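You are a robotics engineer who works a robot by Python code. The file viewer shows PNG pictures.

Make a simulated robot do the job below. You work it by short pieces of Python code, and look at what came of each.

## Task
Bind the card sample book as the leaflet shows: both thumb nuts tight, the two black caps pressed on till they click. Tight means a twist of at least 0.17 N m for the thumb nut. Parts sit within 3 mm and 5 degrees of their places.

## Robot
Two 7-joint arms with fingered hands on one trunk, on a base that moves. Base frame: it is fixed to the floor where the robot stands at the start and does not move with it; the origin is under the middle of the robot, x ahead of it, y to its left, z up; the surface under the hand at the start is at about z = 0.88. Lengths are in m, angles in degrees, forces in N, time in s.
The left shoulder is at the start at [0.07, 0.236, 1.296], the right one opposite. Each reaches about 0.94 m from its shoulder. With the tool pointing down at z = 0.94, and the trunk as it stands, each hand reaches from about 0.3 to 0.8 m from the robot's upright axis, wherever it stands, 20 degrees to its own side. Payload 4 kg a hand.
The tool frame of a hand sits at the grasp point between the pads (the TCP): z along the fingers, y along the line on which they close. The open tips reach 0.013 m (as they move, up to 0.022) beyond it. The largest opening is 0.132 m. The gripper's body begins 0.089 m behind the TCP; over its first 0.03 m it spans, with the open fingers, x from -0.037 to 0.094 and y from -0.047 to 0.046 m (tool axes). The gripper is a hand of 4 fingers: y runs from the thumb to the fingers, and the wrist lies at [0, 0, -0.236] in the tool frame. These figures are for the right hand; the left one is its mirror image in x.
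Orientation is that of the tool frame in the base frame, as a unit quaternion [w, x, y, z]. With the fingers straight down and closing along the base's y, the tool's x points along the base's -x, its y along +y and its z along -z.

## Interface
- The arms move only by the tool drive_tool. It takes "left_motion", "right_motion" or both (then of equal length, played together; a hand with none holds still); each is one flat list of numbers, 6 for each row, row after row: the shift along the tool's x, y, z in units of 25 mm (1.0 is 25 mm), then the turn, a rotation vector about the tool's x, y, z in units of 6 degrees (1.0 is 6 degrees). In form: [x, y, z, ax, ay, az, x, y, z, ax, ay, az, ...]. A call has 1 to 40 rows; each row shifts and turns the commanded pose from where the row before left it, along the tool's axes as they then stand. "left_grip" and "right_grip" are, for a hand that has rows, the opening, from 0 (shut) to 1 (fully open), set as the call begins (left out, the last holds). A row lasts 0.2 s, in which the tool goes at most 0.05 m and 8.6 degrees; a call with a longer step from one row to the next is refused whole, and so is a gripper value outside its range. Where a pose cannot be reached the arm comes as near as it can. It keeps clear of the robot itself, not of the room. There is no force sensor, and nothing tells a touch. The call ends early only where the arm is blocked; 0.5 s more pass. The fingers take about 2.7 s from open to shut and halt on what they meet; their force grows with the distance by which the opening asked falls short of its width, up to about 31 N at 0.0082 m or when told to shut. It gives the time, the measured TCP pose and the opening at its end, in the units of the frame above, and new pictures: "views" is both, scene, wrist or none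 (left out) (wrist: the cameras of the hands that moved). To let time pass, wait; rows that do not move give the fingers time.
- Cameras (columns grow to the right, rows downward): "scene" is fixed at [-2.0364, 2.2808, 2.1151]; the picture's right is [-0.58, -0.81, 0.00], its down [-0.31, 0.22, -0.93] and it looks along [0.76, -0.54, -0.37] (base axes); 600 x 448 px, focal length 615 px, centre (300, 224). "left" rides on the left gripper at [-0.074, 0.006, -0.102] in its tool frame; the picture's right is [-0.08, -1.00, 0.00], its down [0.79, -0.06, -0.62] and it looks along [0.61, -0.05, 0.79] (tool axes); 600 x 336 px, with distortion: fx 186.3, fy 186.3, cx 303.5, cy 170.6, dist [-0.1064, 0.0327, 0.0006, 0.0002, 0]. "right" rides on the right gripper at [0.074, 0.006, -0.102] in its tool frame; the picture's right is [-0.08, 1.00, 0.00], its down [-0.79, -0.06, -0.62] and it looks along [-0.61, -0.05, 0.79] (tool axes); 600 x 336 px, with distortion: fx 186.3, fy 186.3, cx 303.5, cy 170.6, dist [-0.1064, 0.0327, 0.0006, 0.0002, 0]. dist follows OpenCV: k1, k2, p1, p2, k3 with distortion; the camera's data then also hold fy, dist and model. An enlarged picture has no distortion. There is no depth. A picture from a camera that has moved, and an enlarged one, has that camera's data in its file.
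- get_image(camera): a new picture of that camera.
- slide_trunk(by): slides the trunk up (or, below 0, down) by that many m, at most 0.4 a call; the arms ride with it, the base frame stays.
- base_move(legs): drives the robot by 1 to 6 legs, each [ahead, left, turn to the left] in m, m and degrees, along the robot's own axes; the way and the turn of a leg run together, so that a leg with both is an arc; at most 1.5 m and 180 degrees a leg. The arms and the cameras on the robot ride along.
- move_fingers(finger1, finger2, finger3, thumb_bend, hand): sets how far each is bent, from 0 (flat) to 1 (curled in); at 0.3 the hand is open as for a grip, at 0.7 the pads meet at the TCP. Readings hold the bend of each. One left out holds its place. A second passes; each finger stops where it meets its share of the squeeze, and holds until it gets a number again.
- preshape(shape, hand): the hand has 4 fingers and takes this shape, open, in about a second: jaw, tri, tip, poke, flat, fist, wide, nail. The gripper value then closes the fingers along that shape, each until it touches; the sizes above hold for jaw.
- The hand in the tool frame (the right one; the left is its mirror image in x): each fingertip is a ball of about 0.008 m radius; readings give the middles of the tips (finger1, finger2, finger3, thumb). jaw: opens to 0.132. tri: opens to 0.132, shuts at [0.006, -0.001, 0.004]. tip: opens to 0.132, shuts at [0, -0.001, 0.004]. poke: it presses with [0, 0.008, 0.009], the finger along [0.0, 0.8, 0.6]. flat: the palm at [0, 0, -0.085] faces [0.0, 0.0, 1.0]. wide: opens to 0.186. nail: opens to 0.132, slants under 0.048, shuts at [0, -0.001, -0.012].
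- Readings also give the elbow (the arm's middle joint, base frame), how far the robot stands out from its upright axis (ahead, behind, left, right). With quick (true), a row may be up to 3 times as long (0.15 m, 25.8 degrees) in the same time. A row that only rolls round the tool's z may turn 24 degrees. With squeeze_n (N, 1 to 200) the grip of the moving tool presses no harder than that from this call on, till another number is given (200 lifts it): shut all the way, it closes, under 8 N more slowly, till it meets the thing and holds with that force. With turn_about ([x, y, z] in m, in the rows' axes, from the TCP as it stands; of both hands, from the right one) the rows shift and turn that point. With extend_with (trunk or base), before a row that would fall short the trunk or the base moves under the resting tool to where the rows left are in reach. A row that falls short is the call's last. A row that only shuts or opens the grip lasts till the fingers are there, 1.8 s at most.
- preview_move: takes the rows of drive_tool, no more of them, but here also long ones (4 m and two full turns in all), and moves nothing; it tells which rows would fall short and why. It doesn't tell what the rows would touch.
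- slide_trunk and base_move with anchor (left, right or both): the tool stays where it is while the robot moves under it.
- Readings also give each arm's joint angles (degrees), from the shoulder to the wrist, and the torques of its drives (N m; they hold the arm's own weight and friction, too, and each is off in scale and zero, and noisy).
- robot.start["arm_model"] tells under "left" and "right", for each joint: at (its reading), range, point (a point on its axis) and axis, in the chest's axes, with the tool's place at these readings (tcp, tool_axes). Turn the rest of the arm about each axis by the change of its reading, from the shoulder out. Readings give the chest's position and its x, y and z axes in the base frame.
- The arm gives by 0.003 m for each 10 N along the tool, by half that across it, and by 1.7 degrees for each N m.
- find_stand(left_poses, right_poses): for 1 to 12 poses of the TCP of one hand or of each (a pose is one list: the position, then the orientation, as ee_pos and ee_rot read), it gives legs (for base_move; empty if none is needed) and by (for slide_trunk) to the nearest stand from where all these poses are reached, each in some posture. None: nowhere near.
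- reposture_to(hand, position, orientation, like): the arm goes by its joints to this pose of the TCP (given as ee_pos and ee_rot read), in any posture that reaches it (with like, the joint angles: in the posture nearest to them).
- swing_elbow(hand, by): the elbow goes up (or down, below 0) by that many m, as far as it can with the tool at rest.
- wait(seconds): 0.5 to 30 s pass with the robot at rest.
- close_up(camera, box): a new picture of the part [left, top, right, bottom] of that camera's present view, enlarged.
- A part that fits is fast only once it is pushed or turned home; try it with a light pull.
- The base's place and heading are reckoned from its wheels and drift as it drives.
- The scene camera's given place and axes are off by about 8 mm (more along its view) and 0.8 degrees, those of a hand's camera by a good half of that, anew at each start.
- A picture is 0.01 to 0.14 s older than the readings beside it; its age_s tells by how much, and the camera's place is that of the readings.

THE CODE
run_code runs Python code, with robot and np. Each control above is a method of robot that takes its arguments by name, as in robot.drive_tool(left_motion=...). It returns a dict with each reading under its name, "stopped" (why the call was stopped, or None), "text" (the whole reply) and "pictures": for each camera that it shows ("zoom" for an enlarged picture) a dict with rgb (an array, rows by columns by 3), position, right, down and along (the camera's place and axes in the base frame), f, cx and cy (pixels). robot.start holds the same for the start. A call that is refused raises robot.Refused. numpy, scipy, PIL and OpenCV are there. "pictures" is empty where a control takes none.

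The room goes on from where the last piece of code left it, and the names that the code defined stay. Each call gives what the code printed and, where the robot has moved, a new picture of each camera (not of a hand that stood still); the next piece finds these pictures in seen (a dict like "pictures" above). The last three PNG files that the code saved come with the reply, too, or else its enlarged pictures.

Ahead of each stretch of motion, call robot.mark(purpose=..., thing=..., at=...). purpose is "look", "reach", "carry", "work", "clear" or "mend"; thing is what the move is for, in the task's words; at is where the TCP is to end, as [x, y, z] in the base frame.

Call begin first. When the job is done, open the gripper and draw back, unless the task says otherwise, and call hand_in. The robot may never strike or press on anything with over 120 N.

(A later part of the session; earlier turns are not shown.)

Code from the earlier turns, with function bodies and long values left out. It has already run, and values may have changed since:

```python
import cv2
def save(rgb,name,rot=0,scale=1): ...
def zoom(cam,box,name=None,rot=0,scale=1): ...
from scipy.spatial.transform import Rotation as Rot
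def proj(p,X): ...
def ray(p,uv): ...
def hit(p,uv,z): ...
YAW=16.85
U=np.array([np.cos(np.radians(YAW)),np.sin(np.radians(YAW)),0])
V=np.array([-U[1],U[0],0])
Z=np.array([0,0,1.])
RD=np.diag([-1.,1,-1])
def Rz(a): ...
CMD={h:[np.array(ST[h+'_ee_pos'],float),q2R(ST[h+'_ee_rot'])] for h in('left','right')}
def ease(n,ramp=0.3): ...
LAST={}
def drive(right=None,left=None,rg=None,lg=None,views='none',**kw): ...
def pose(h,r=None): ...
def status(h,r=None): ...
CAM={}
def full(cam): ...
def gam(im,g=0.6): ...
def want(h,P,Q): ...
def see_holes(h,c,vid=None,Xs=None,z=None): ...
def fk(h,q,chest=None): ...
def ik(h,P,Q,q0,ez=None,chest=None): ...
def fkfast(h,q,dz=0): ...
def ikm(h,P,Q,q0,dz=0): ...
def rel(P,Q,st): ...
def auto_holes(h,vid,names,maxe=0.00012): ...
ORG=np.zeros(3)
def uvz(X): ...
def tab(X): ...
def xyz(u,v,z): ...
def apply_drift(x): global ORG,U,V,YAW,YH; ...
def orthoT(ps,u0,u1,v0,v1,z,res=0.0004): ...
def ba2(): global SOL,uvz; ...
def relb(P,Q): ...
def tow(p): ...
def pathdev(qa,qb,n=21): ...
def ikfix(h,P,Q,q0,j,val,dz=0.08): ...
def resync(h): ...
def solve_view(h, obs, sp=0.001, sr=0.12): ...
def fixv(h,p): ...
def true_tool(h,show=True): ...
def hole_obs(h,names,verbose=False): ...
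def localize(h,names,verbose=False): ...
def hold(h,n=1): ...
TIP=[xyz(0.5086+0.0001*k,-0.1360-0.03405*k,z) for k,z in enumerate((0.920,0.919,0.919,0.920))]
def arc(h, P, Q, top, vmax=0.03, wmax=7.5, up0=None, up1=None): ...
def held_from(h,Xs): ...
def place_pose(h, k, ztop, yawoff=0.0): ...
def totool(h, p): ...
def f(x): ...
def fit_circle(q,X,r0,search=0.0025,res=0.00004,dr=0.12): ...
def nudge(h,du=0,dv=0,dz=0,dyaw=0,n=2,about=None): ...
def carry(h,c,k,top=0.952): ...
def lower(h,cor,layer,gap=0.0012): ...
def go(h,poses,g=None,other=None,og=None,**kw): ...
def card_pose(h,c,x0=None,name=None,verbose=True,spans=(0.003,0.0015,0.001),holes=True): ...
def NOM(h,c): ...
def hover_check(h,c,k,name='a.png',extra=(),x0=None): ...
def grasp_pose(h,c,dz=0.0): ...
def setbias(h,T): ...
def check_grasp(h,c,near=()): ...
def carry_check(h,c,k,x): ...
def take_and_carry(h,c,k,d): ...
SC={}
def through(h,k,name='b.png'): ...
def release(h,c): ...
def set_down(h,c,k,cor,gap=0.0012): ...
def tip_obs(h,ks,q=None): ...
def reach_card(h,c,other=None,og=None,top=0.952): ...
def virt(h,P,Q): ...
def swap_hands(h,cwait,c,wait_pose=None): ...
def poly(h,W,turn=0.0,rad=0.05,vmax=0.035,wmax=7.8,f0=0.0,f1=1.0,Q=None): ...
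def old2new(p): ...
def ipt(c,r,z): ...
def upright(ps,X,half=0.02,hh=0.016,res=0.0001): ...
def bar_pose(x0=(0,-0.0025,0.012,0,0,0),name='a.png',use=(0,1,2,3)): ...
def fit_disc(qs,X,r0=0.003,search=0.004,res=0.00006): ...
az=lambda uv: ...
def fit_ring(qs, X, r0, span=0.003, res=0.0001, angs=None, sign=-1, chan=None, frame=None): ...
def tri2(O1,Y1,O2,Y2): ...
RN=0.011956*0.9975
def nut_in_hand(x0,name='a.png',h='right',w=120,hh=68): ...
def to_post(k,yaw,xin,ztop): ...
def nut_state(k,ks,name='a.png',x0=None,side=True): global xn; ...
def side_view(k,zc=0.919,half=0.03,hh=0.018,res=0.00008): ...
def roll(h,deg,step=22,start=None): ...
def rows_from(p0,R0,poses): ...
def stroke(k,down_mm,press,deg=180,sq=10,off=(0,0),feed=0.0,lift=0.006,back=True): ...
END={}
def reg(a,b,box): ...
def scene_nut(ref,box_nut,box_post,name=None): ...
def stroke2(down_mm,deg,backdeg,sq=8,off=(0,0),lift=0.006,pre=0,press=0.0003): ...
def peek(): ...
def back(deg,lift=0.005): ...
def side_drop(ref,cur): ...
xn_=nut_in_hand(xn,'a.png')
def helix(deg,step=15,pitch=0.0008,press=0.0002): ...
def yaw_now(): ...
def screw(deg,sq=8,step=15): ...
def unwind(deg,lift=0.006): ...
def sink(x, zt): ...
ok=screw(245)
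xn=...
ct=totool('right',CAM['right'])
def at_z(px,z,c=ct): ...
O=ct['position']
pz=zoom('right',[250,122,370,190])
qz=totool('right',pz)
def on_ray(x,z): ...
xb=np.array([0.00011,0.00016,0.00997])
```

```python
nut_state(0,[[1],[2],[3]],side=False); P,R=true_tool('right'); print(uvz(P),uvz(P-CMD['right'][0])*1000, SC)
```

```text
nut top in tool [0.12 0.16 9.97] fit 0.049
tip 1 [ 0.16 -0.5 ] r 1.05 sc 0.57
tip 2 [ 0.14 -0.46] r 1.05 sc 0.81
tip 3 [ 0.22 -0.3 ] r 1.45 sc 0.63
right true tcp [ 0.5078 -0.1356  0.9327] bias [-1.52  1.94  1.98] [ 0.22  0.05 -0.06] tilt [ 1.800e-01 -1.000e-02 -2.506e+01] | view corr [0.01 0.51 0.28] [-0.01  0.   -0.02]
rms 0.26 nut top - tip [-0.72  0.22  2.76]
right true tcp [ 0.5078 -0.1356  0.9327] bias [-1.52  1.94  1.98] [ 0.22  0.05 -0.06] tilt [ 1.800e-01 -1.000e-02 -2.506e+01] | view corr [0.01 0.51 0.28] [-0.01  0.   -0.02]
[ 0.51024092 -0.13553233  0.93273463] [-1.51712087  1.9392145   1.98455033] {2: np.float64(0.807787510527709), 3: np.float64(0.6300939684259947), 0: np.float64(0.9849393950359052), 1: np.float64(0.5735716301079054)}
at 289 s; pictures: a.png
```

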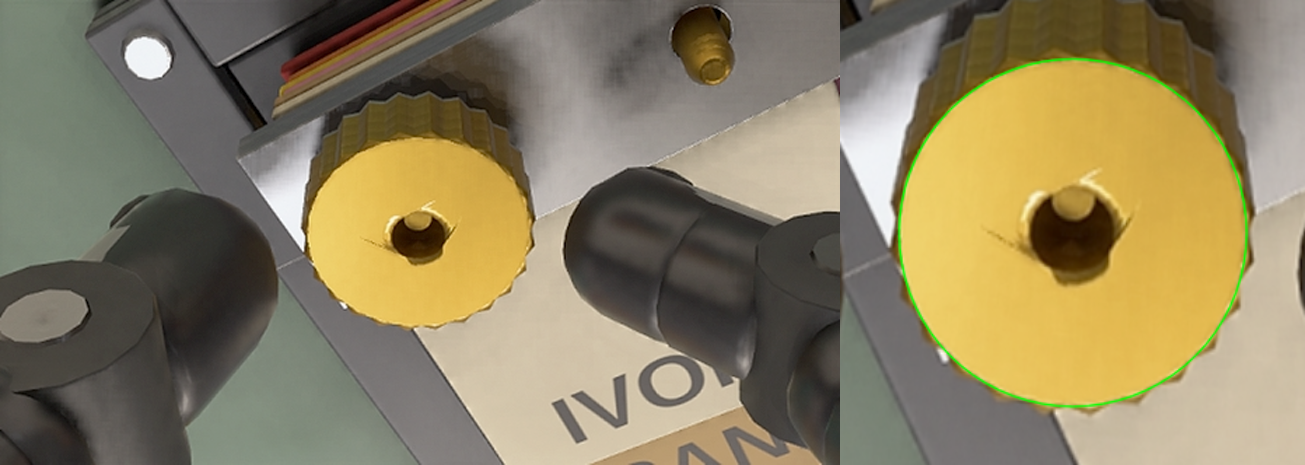

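```python
def unwind(deg,lift=0.0062,net=0.0,d=np.zeros(3)):
    # open, rise over the inner post while rolling back, and come down again round the nut
    drive(hold('right',1),rg=0.030/0.132)
    p,R=CMD['right']; rr=roll('right',-deg,step=23.5)
    rows=[(p+lift*0.7*Z,R)]+[(p+lift*Z+d*(i+1)/len(rr),Q) for i,(_,Q) in enumerate(rr)]
    Q=rr[-1][1]; rows[-1]=(p+d+(lift*0.8+net*0.2)*Z,Q); rows+=[(p+d+(lift*0.3+net*0.7)*Z,Q),(p+d+net*Z,Q)]
    drive(rows)
def nut_xy(z,name='a.png'):
    x=nut_in_hand(np.array([0.0001,0,z]),name); return x,on_ray(x,z)
sink(xn,0.0036); pics=[]
for i in range(3):
    ok=screw(188); pics.append(END['pic'])
    if not ok: print('check'); break
    unwind(188,net=0.0002)
    x,x2=nut_xy(0.0036); print('  at model height',(x2*1000).round(2),'cmd z',CMD['right'][0][2].round(4))
    if abs(x[0])>0.0012 or abs(x[1])>0.0012: print('off centre'); break
save(np.hstack([p[:,130:470] for p in pics]),'c.png'); save(side_view(0),'b.png')
```

```text
t 295.0 w 0.021 0.0203 tq7 -0.12 err [-0.3 -0.8  2.1] yaw -33.0
nut top in tool [-0.42  0.22  3.85] fit 0.055
  at model height [-0.25  0.23  3.6 ] cmd z 0.924
t 306.3 w 0.0214 0.0214 tq7 0.02 err [-1.  -0.1  1.9] yaw -33.0
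nut top in tool [-0.61  0.2   3.89] fit 0.05
  at model height [-0.41  0.2   3.6 ] cmd z 0.9235
t 315.9 w 0.0218 0.0211 tq7 -0.1 err [ 1.6 -0.5  2.5] yaw -33.0
nut top in tool [-2.2   0.33  4.32] fit 0.063
  at model height [-1.7   0.34  3.6 ] cmd z 0.9231
off centre
at 320 s; pictures: scene, right, a.png, c.png, b.png
```

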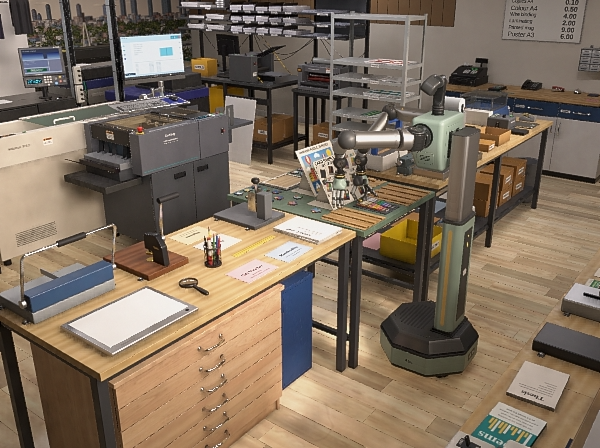

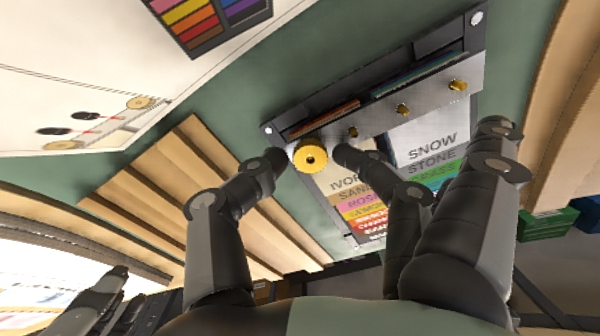

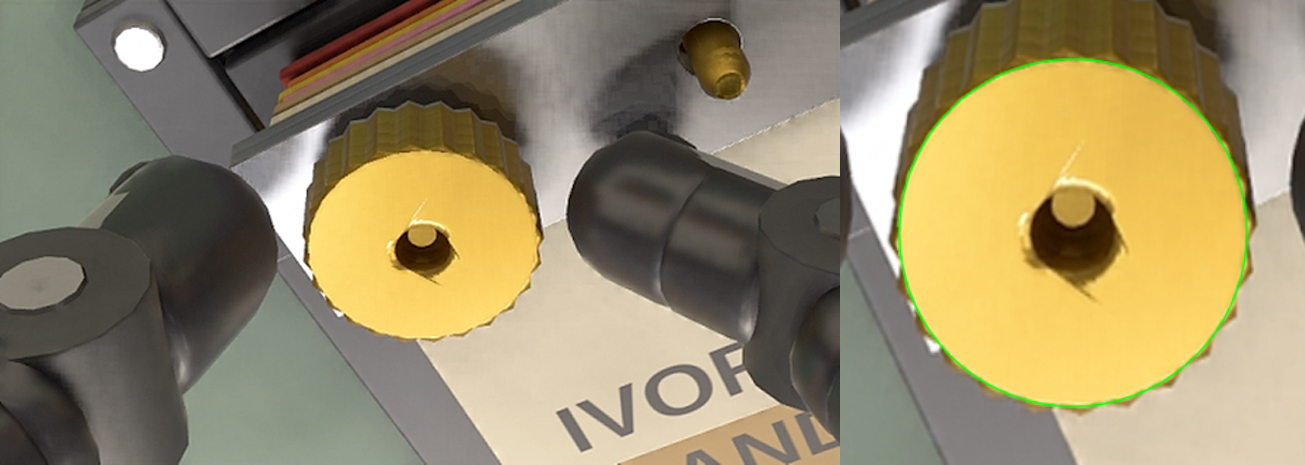

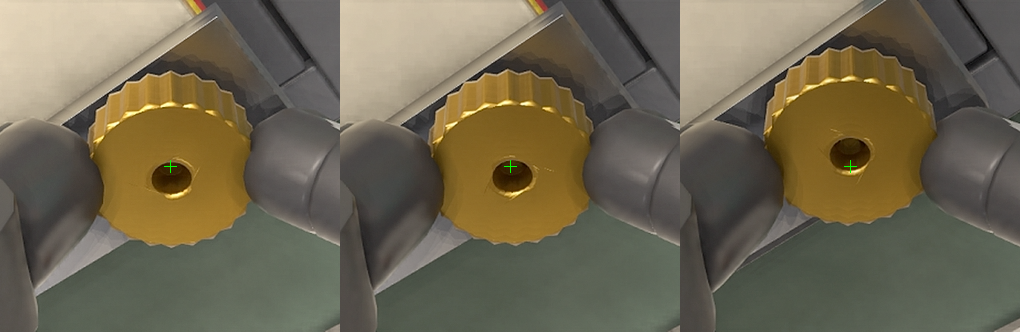

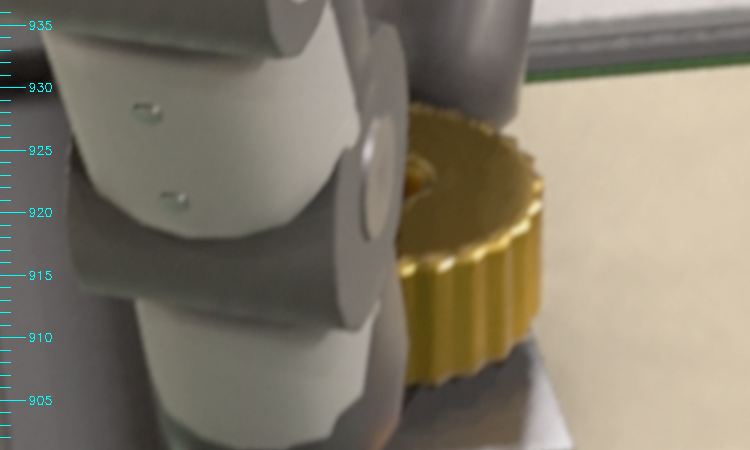

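```python
def enh(im,c,r=75,s=3):
    a=im[int(c[1]-r):int(c[1]+r),int(c[0]-r):int(c[0]+r)].astype(np.float32); g=a[...,1]; h=g-cv2.GaussianBlur(g,(0,0),6)
    return cv2.resize(np.clip(128+h*7,0,255).astype(np.uint8),None,fx=s,fy=s,interpolation=cv2.INTER_CUBIC)
save(np.dstack([np.hstack([enh(p,c) for p,c in zip(pics,[(302,178),(302,177),(301,156)])])]*3),'a.png')
full('scene'); z=zoom('scene',[355,190,379,208]); 
cB=proj(CAM['scene'],xyz(0.6705,-0.552,0.89)); print(cB)
z2=zoom('scene',[cB[0]-12,cB[1]-9,cB[0]+12,cB[1]+9]); save(np.hstack([gam(z['rgb'],0.8),gam(z2['rgb'],0.8)]),'b.png')
full('left'); zoom('left',[440,175,540,245],'c.png',0,1.6)
status('right')
```

```text
[375.583325   177.99334219]
right t 320.3 uvz [ 0.5118 -0.1385  0.9265] err mm [ 0.  -0.9  3.4] rot err [ 0.02  0.35 -0.1 ] w 0.0297
  tips [[0.0229, 0.1032, -0.0128], [-0.0007, 0.0232, 0.0061], [-0.0225, 0.1008, -0.0109], [-0.0005, -0.0237, 0.0036]] q [98.7, -5.8, -128.4, 87.4, -51.0, 10.4, -58.2] tq [19.15, 1.41, 7.29, -2.02, 0.15, -0.01, -0.07]
at 320 s; pictures: a.png, b.png, c.png
```

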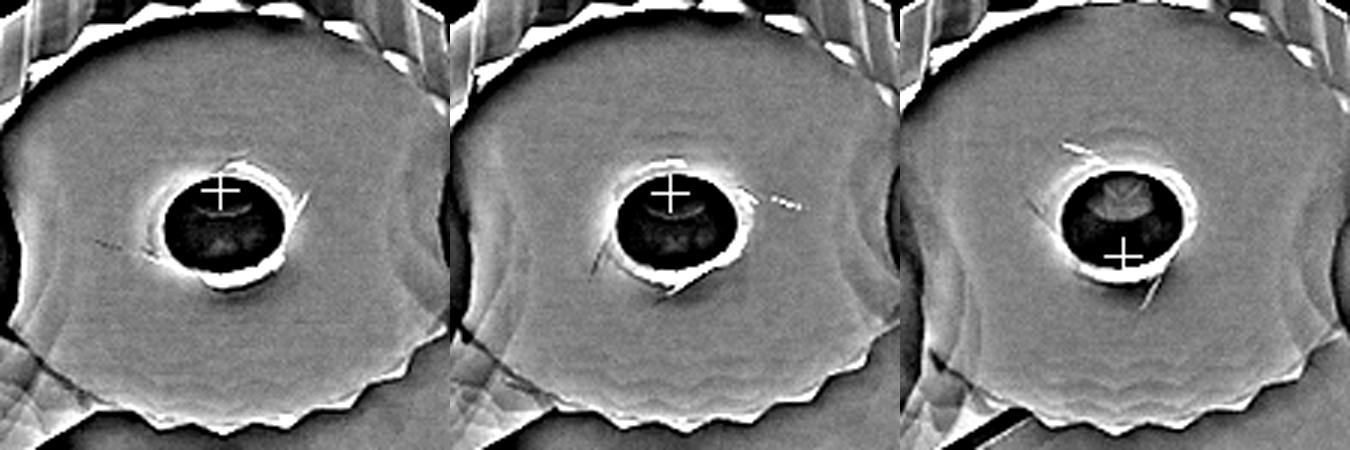

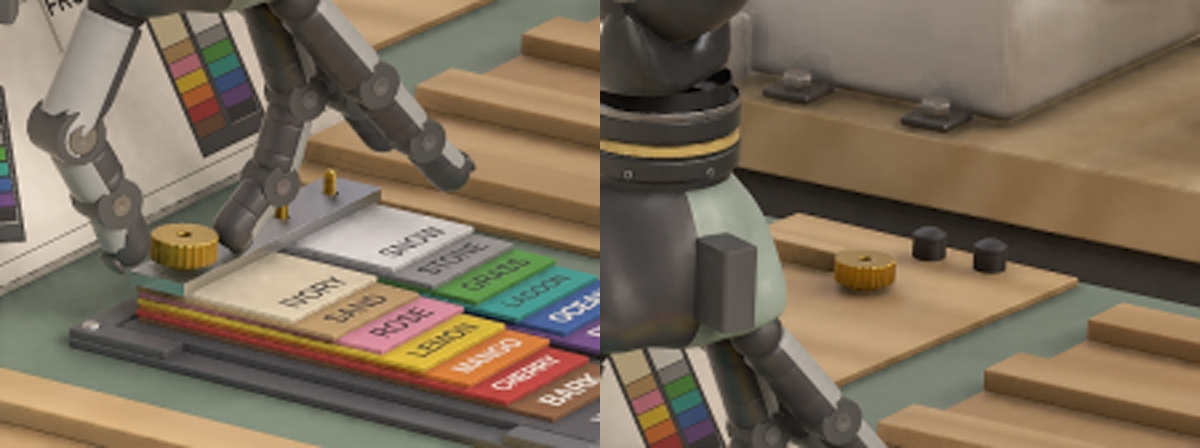

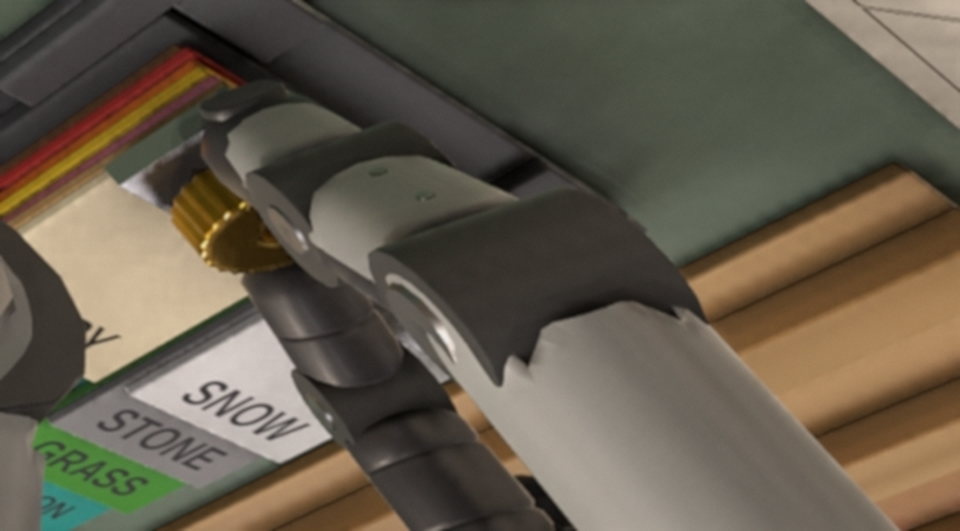

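```python
vals=[]
for i in range(6):
    r=robot.get_image(camera='right'); vals.append(r.get('right_joint torques'))
print(list(r.keys())); print(vals)
nut_state(0,[[1],[2],[3]],x0=np.array([-0.002,0.0003,0.0043]),side=False)
full('scene'); zoom('scene',[355,192,395,218],'b.png',0,1.6)
full('right'); zoom('right',[240,10,520,170],'c.png',0,2)
```

```text
['stopped', 'text', 'taken', 'pictures']
[None, None, None, None, None, None]
nut top in tool [-2.21  0.32  4.33] fit 0.059
tip 1 [ 0.04 -0.36] r 1.09 sc 0.42
tip 2 [ 0.08 -0.52] r 1.05 sc 0.81
tip 3 [ 0.06 -0.78] r 1.51 sc 0.67
right true tcp [ 0.5099 -0.1362  0.9258] bias [0.64 1.45 2.7 ] [ 0.01  0.43 -0.11] tilt [ -0.11   0.32 -25.11] | view corr [-0.43  0.3  -0.63] [ 0.01  0.   -0.02]
rms 0.19 nut top - tip [-0.82  0.41  1.5 ]
at 320 s; pictures: a.png, b.png, c.png
```

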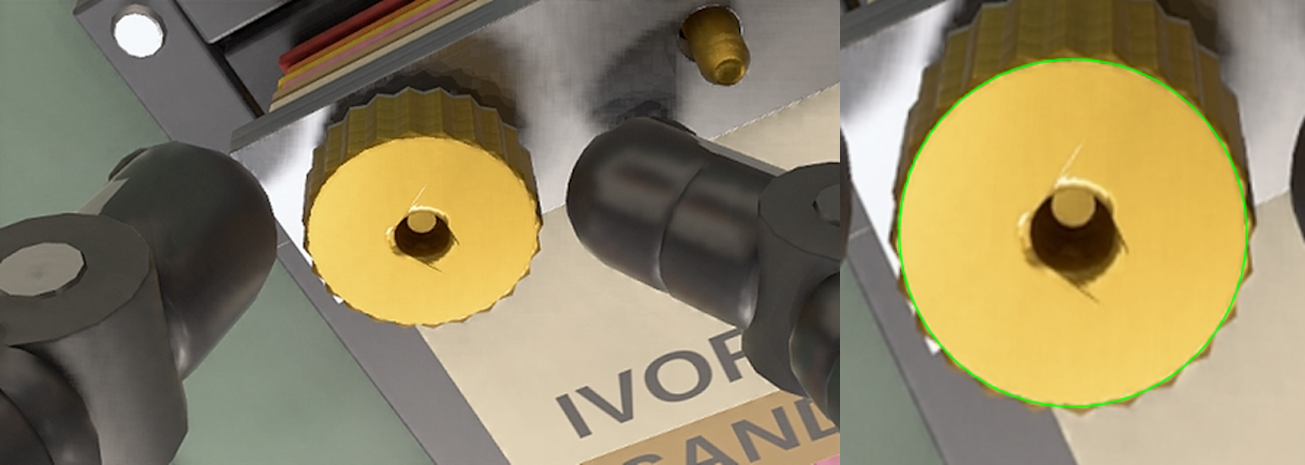

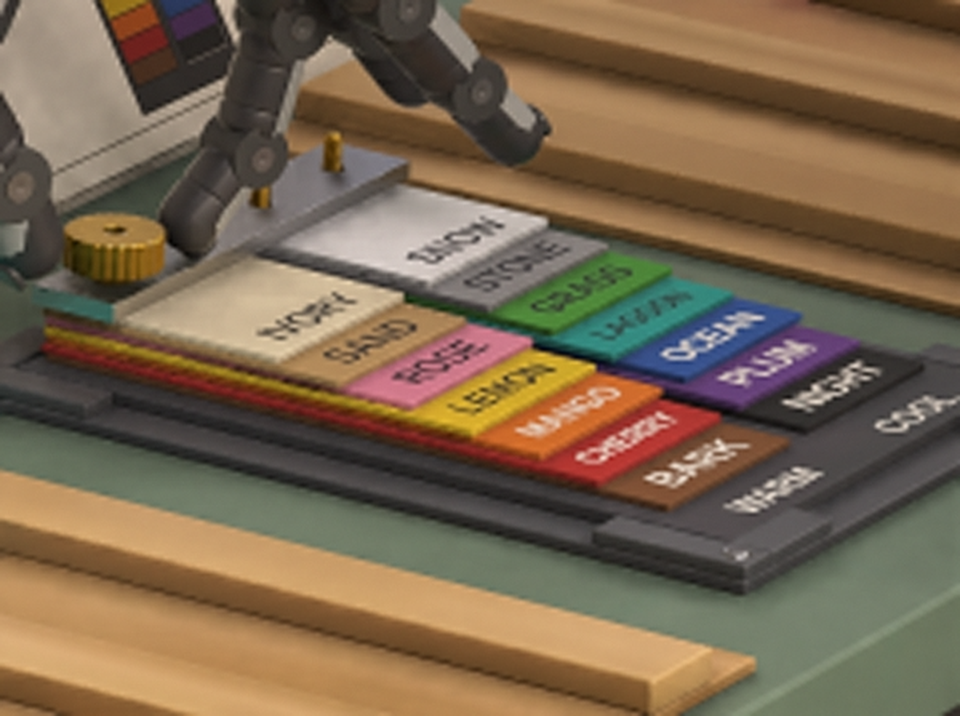

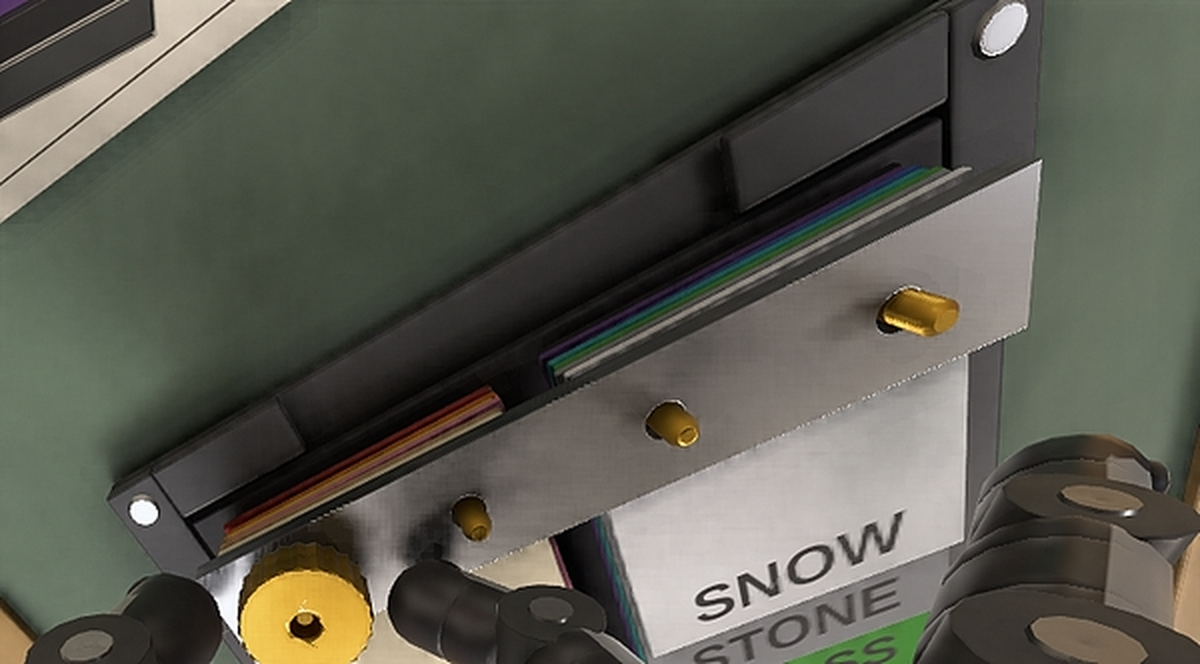

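```python
p,R=CMD['right']; d=R@np.array([-0.0021,0.0003,0]); d[2]=0
drive([(p+d*0.8-0.0008*Z,R),(p+d-0.0016*Z,R)])
xn=nut_in_hand(np.array([0.0,0,0.0027]),'a.png'); status('right')
```

```text
nut top in tool [-0.27 -0.55  3.52] fit 0.066
right t 320.8 uvz [ 0.5096 -0.1387  0.9247] err mm [-0.1 -1.7  3.2] rot err [ 0.02  0.35 -0.22] w 0.0297
  tips [[0.0229, 0.1032, -0.0128], [-0.0007, 0.0232, 0.0061], [-0.0225, 0.1008, -0.0109], [-0.0005, -0.0237, 0.0036]] q [98.6, -5.8, -128.4, 87.7, -51.0, 10.0, -57.9] tq [19.16, 1.3, 7.76, -1.9, 0.13, -0.02, -0.04]
at 321 s; pictures: scene, a.png
```

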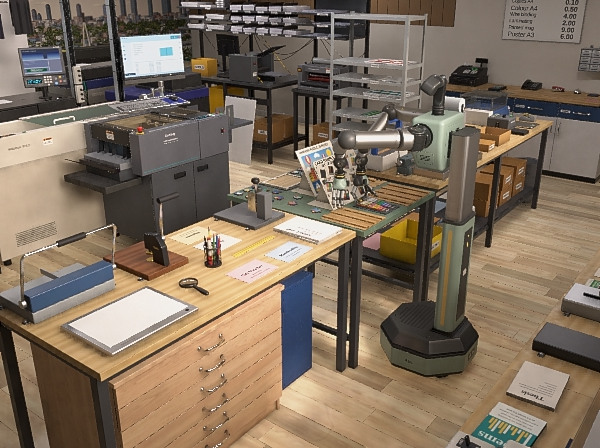

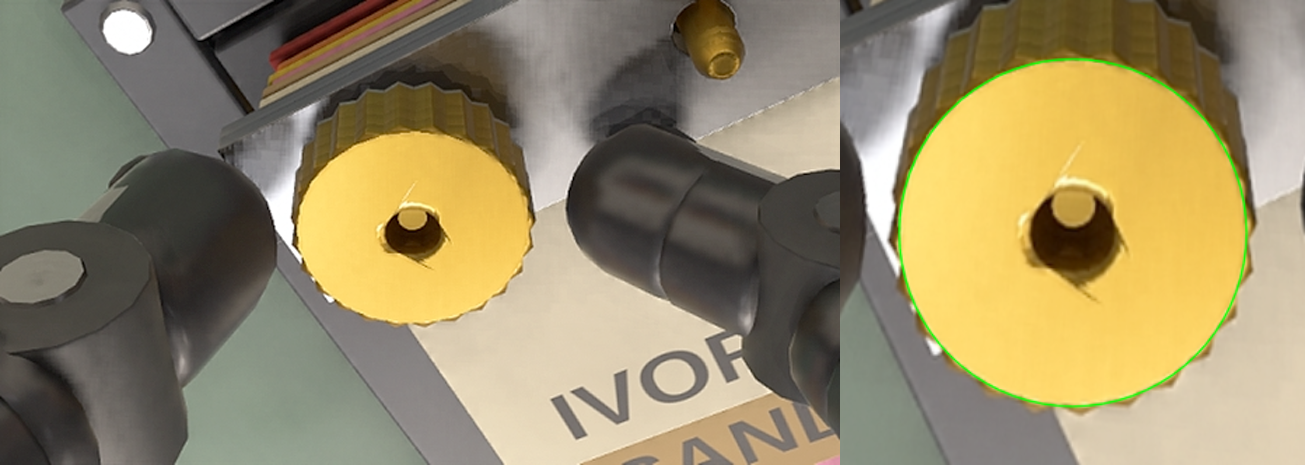

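```python
def top_view(x0=None):
    # the nut's top, seen square-on in the tool frame, with its marks brought out
    global xn
    h='right'; full(h); ct=totool(h,CAM[h]); x0=xn if x0 is None else x0; c=proj(ct,np.array(x0)); pz=zoom(h,[int(c[0]-50),int(c[1]-28),int(c[0]+50),int(c[1]+28)])
    q=totool(h,pz); F=np.diag([1,-1,-1.]); Tm=np.array([U,V,Z]).T; qq=dict(q); qq['position']=ORG+Tm@F@q['position']
    for a in('right','down','along'): qq[a]=Tm@F@q[a]
    X=ORG+Tm@F@np.array(x0,float); t=tab(X); hf=0.015
    im=orthoT([qq],t[0]-hf,t[0]+hf-1e-9,t[1]-hf,t[1]+hf-1e-9,X[2],0.00007)
    g=im.astype(np.float32); hp=g-cv2.GaussianBlur(g,(0,0),8); out=np.clip(g*0.8+hp*3,0,255).astype(np.uint8)
    cv2.drawMarker(out,(out.shape[1]//2,out.shape[0]//2),(0,255,0),cv2.MARKER_CROSS,10,1); return out
def firm(deg,n):
    p,R=CMD['right']; r=drive([(p.copy(),R@Rz(deg*(i+1)/n)) for i in range(n)]); status('right'); return r
r=drive(hold('right',1),rg=0.0,squeeze_n=16); status('right')
T0=top_view(np.array([0,0,0.0032]))
firm(20,4); T1=top_view(np.array([0,0,0.0032]))
save(np.hstack([T0,T1]),'a.png'); full('scene'); zoom('scene',[355,192,395,218],'b.png',0,1.3)
```

```text
right t 322.1 uvz [ 0.5095 -0.1385  0.9244] err mm [-0.2 -1.5  2.9] rot err [ 0.02  0.35 -0.22] w 0.0224
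  tips [[0.023, 0.093, -0.0038], [0.0001, 0.0171, 0.0043], [-0.023, 0.0913, -0.0031], [0.0001, -0.0202, 0.0032]] q [98.5, -5.8, -128.4, 87.7, -51.0, 10.0, -57.8] tq [19.53, 1.87, 7.59, -3.06, -0.06, -0.02, -0.21]
right t 323.3 uvz [ 0.51   -0.1386  0.9244] err mm [ 0.3 -1.6  2.9] rot err [-0.25  0.27  0.25] w 0.0217
  tips [[0.0232, 0.0813, 0.0025], [0.0001, 0.0171, 0.0043], [-0.0225, 0.0867, 0.0001], [0.0002, -0.0186, 0.0031]] q [96.0, -4.1, -124.6, 86.9, -55.3, 7.7, -40.8] tq [19.27, 1.59, 8.07, -2.15, -0.04, 0.05, 0.15]
at 323 s; pictures: scene, right, a.png, b.png
```

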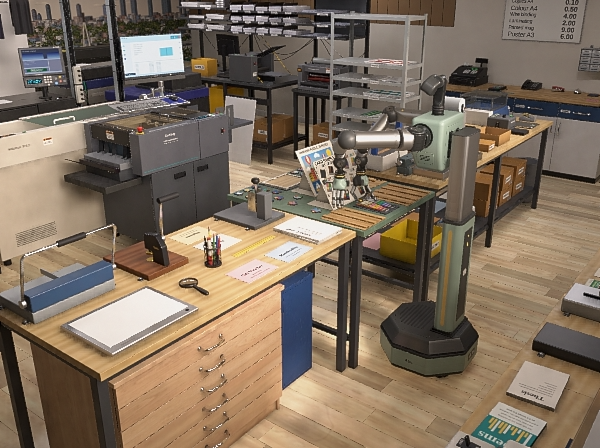

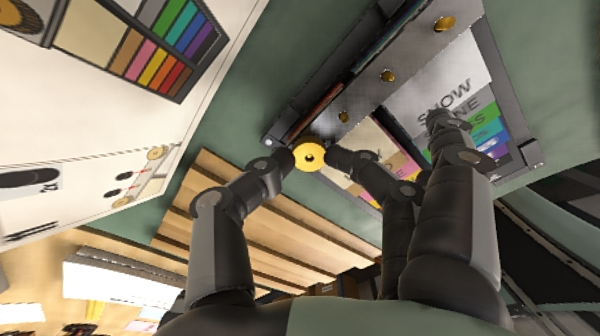

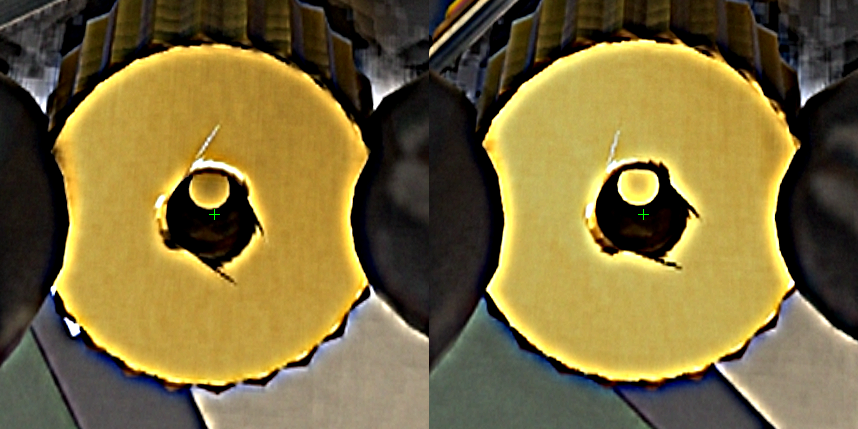

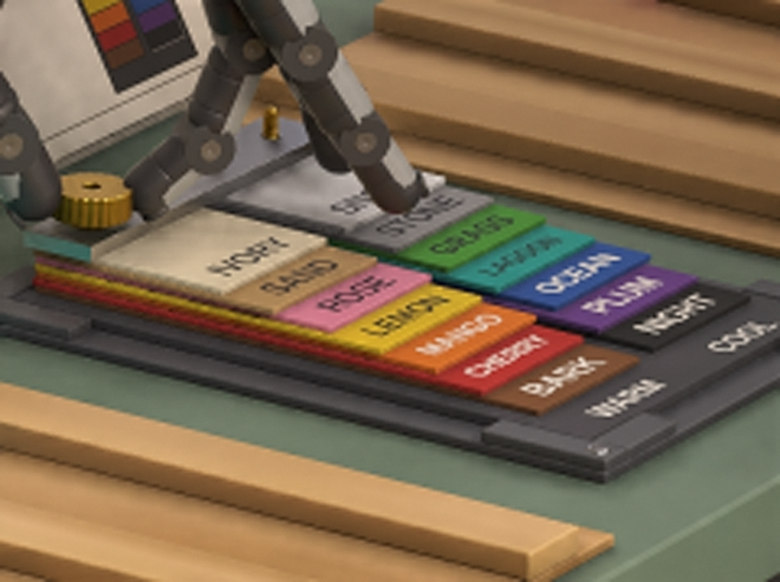

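```python
for i in range(3):
    r=robot.wait(seconds=0.5); LAST.update(r); p,R=pose('right',r)
    print(r['time'],r['right_joint torques'],uvz(np.degrees(Rot.from_matrix(R@CMD['right'][1].T).as_rotvec())).round(2),r['right_gripper_width'],r['left_joint torques'][6])
T2=top_view(np.array([0,0,0.0032])); save(np.hstack([T0,T1,T2]),'a.png')
```

```text
323.8 [19.64, 0.46, 7.79, -2.07, 0.06, 0.2, 0.0] [-0.25  0.27  0.36] 0.0217 -0.15
324.3 [18.95, 1.37, 8.31, -1.9, 0.01, 0.15, 0.05] [-0.25  0.27  0.47] 0.0217 -0.15
324.8 [18.71, 1.25, 7.95, -1.81, -0.03, 0.13, 0.0] [-0.25  0.27  0.47] 0.0217 -0.18
at 325 s; pictures: scene, a.png
```

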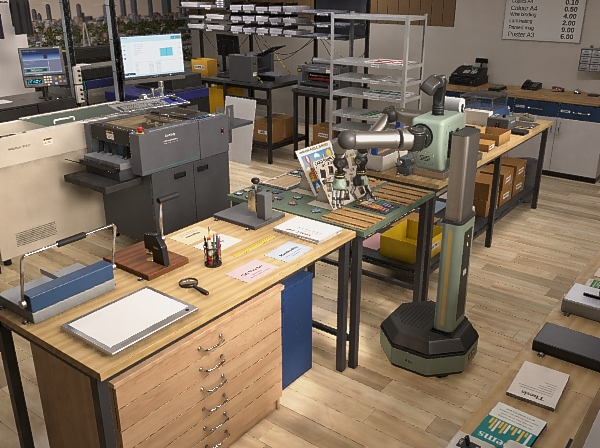

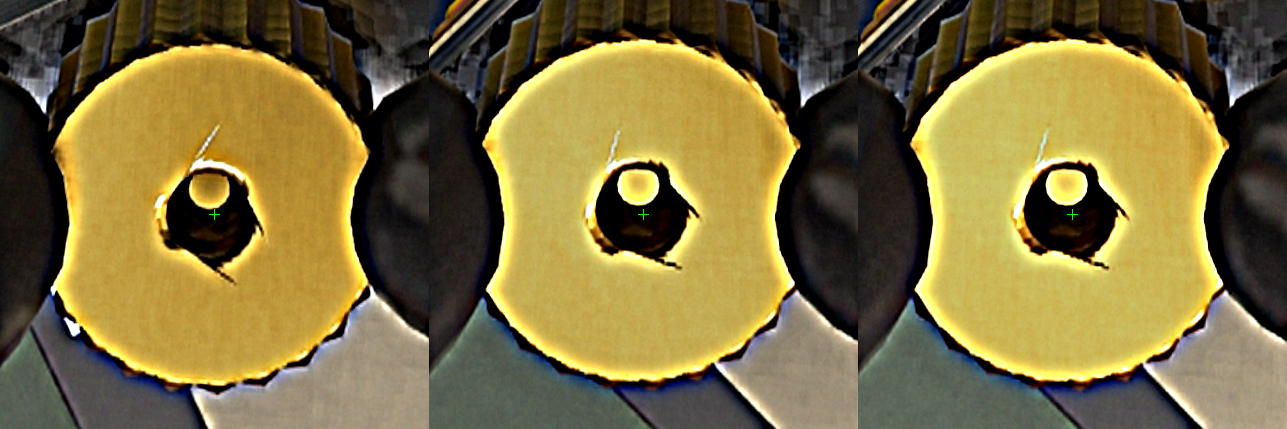

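```python
p,R=CMD['right']
r=drive(hold('right',2)+[(p.copy(),R@Rz(5*(i+1))) for i in range(3)],rg=0.0,squeeze_n=28); status('right')
for i in range(2):
    r=robot.wait(seconds=0.5); LAST.update(r); p,R=pose('right',r)
    print(r['time'],r['right_joint torques'],uvz(np.degrees(Rot.from_matrix(R@CMD['right'][1].T).as_rotvec())).round(2),r['right_gripper_width'])
T3=top_view(np.array([0,0,0.0032])); save(np.hstack([T0,T2,T3]),'a.png'); full('scene'); zoom('scene',[355,192,395,218],'b.png',0,1.3)
```

```text
right t 326.1 uvz [ 0.5091 -0.1371  0.9235] err mm [-0.6 -0.1  2. ] rot err [-0.02  0.01  0.27] w 0.0214
  tips [[0.0231, 0.0787, 0.0035], [-0.0006, 0.0161, 0.0036], [-0.0228, 0.0893, -0.0006], [0.0002, -0.0186, 0.0031]] q [94.0, -2.8, -121.7, 86.7, -58.3, 5.3, -27.3] tq [18.59, 1.16, 8.81, -0.99, -0.01, 0.28, 0.08]
326.6 [18.78, 0.16, 8.35, -0.57, -0.06, 0.43, 0.14] [0.05 0.1  0.42] 0.0214
327.1 [18.06, 0.67, 8.3, -0.66, -0.09, 0.46, 0.05] [0.05 0.1  0.42] 0.0214
at 327 s; pictures: scene, right, a.png, b.png
```

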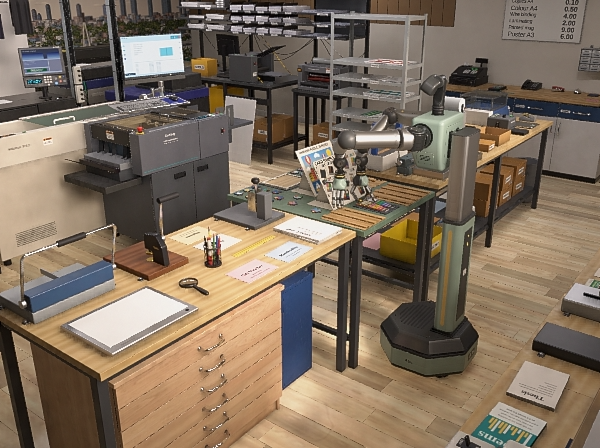

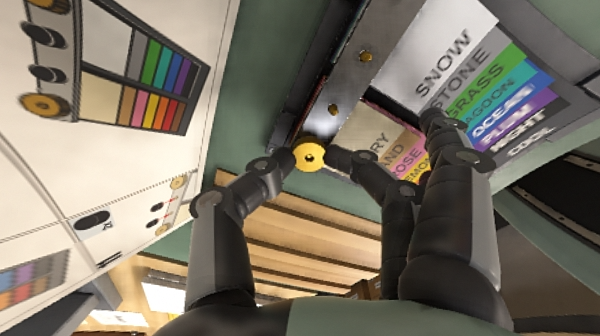

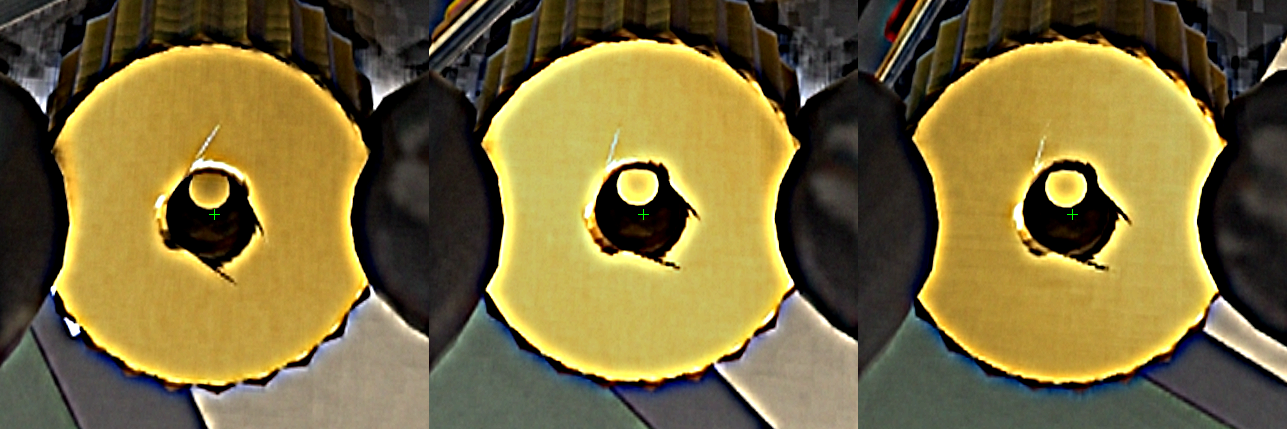

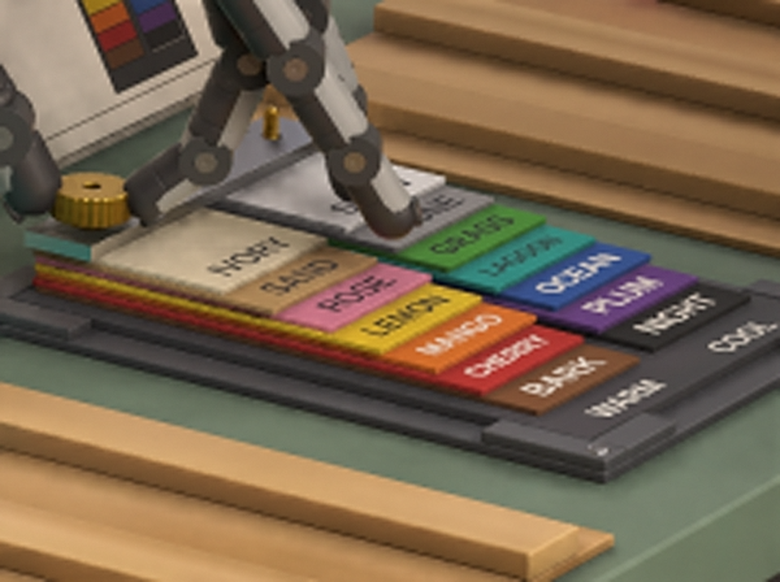

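```python
def tq(n=2):
    out=[LAST['right_joint torques'][6]]
    for i in range(n):
        r=robot.wait(seconds=0.5); LAST.update(r); out.append(r['right_joint torques'][6])
    p,R=pose('right',LAST); print('tq7',out,'mean',np.mean(out).round(3),'rot',uvz(np.degrees(Rot.from_matrix(R@CMD['right'][1].T).as_rotvec())).round(2),LAST['right_joint torques'],LAST['right_gripper_width'])
firm(25,5); tq(1)
T4=top_view(np.array([0,0,0.0032])); save(np.hstack([T2,T3,T4]),'a.png'); full('scene'); zoom('scene',[355,192,395,218],'b.png',0,1.3)
```

```text
right t 328.4 uvz [ 0.5092 -0.1368  0.9235] err mm [-0.5  0.1  2. ] rot err [0.07 0.26 0.15] w 0.0213
  tips [[0.0231, 0.0787, 0.0035], [-0.0006, 0.0161, 0.0036], [-0.0228, 0.0893, -0.0006], [0.0002, -0.0186, 0.0031]] q [90.6, -1.2, -117.0, 85.4, -63.2, 2.7, -5.2] tq [18.38, 0.55, 8.49, -0.45, -0.35, 0.75, 0.2]
tq7 [0.2, 0.15] mean 0.175 rot [0.07 0.26 0.15] [18.3, 0.18, 8.61, -0.34, -0.25, 0.75, 0.15] 0.0213
at 329 s; pictures: scene, right, a.png, b.png
```

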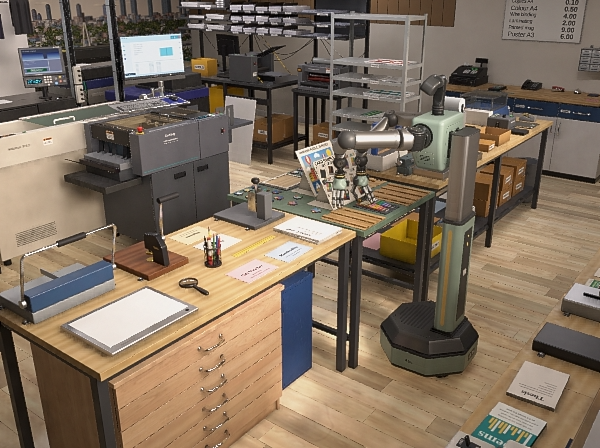

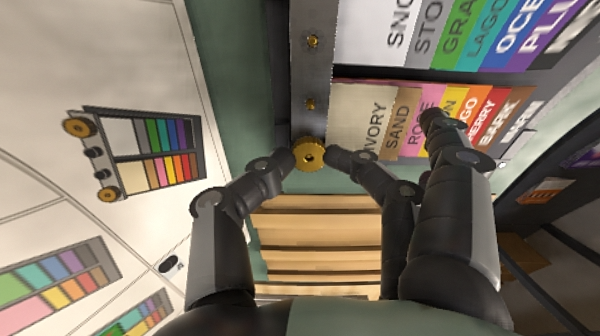

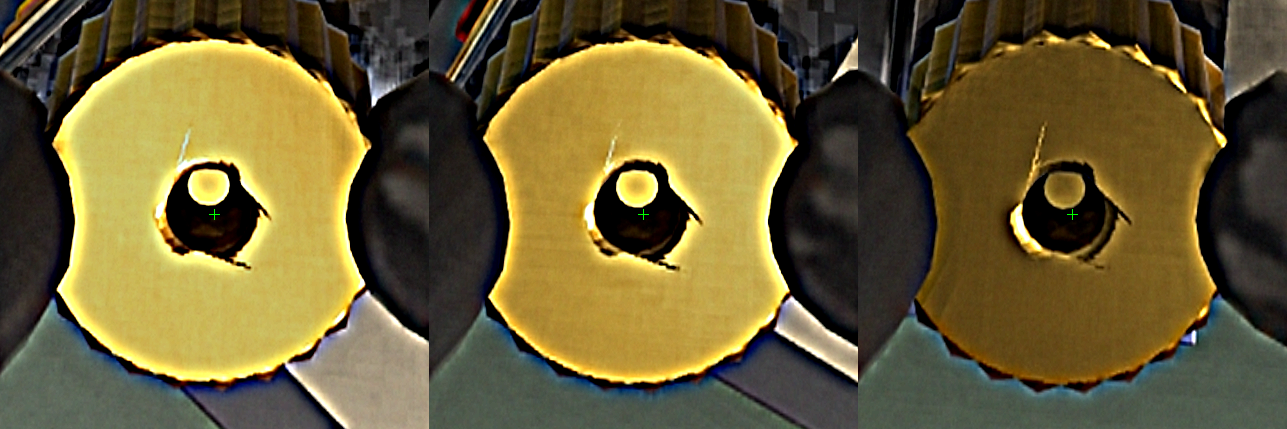

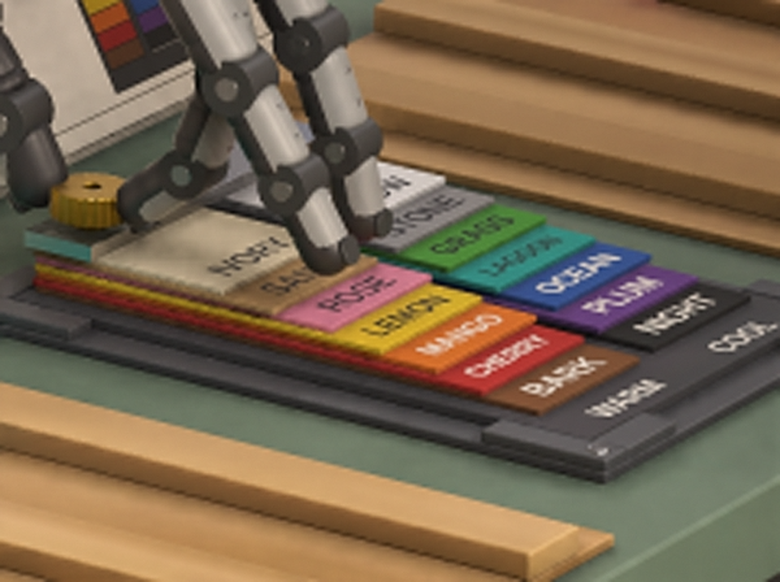

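```python
firm(15,3); tq(1)
T5=top_view(np.array([0,0,0.0032])); save(np.hstack([T3,T4,T5]),'a.png'); full('scene'); zoom('scene',[355,192,395,218],'b.png',0,1.3)
print(yaw_now())
```

```text
right t 329.8 uvz [ 0.5094 -0.1367  0.9235] err mm [-0.3  0.3  2. ] rot err [-0.11  0.14  0.45] w 0.0213
  tips [[0.0231, 0.0787, 0.0035], [-0.0006, 0.0161, 0.0036], [-0.0228, 0.0893, -0.0006], [0.0002, -0.0186, 0.0031]] q [89.2, -0.6, -115.3, 84.8, -64.8, 1.4, 8.5] tq [18.13, -0.31, 9.19, 0.27, -0.28, 0.56, 0.19]
tq7 [0.19, 0.17] mean 0.18 rot [-0.07  0.29  0.45] [18.29, -0.41, 8.41, -0.28, -0.14, 0.64, 0.17] 0.0213
79.99998040997093
at 330 s; pictures: scene, right, a.png, b.png
```

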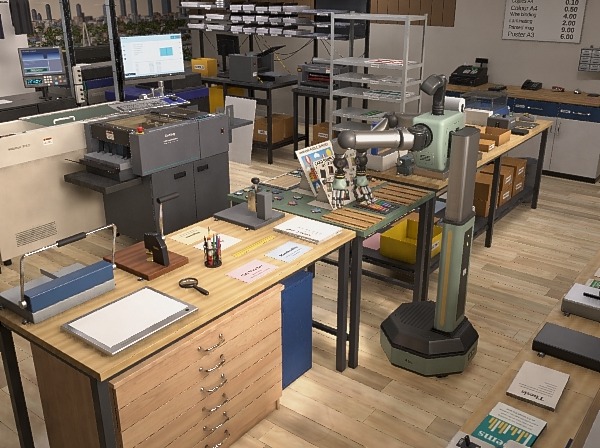

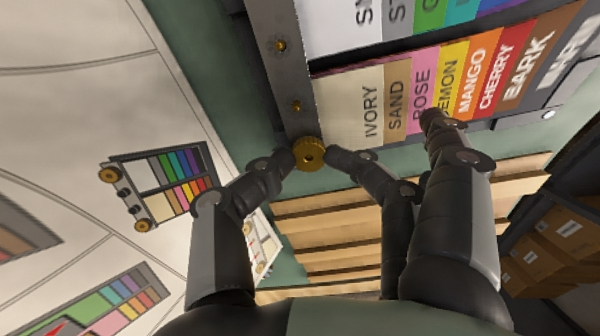

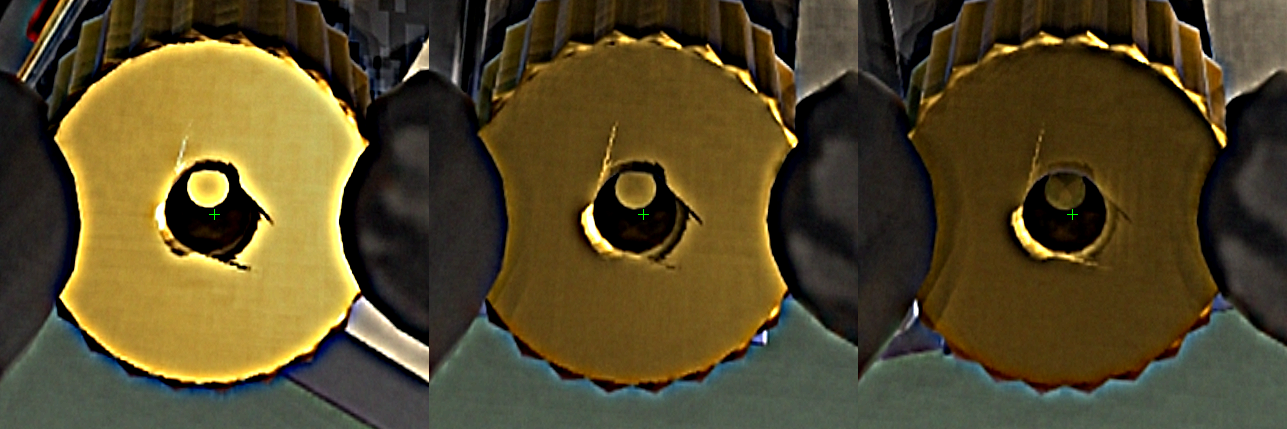

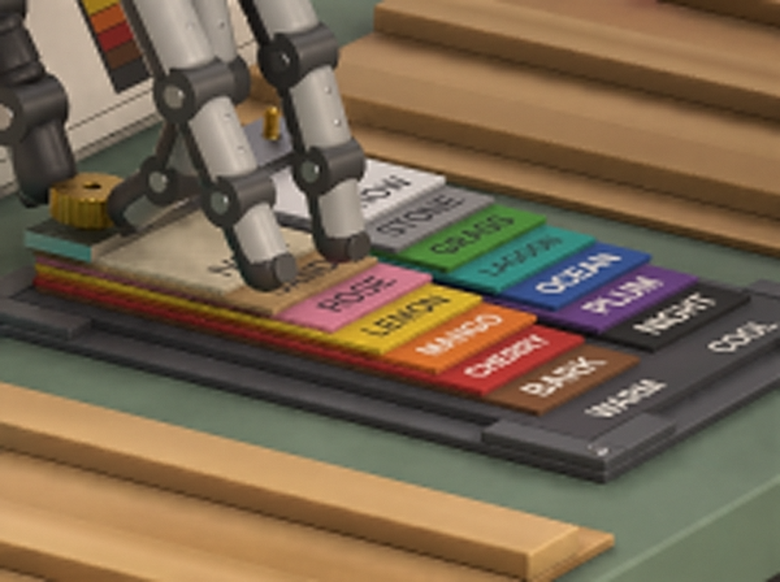

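```python
import os,glob
fs=sorted(glob.glob('*.png'),key=os.path.getmtime); print(len(fs),fs[-20:], os.getcwd())
full('scene'); cA=proj(CAM['scene'],np.array([*TIP[0][:2],0.914])); print(cA)
def avg(cam,box,n=6): return np.mean([zoom(cam,box)['rgb'].astype(np.float32) for i in range(n)],0).astype(np.uint8)
a=avg('scene',[359.7-8,200.5-6,359.7+8,200.5+6],4); b=avg('scene',[cB[0]+0.5-8,cB[1]+1.5-6,cB[0]+0.5+8,cB[1]+1.5+6],4)
save(np.hstack([gam(a,0.6),gam(b,0.8)]),'a.png')
zoom('right',[60,120,300,300],'b.png',0,2)
full('left'); zoom('left',[440,175,520,235],'c.png',0,1.6)
```

```text
3 ['c.png', 'a.png', 'b.png'] /workdir/runs/start0
[361.50515338 196.2866113 ]
at 330 s; pictures: a.png, b.png, c.png
```

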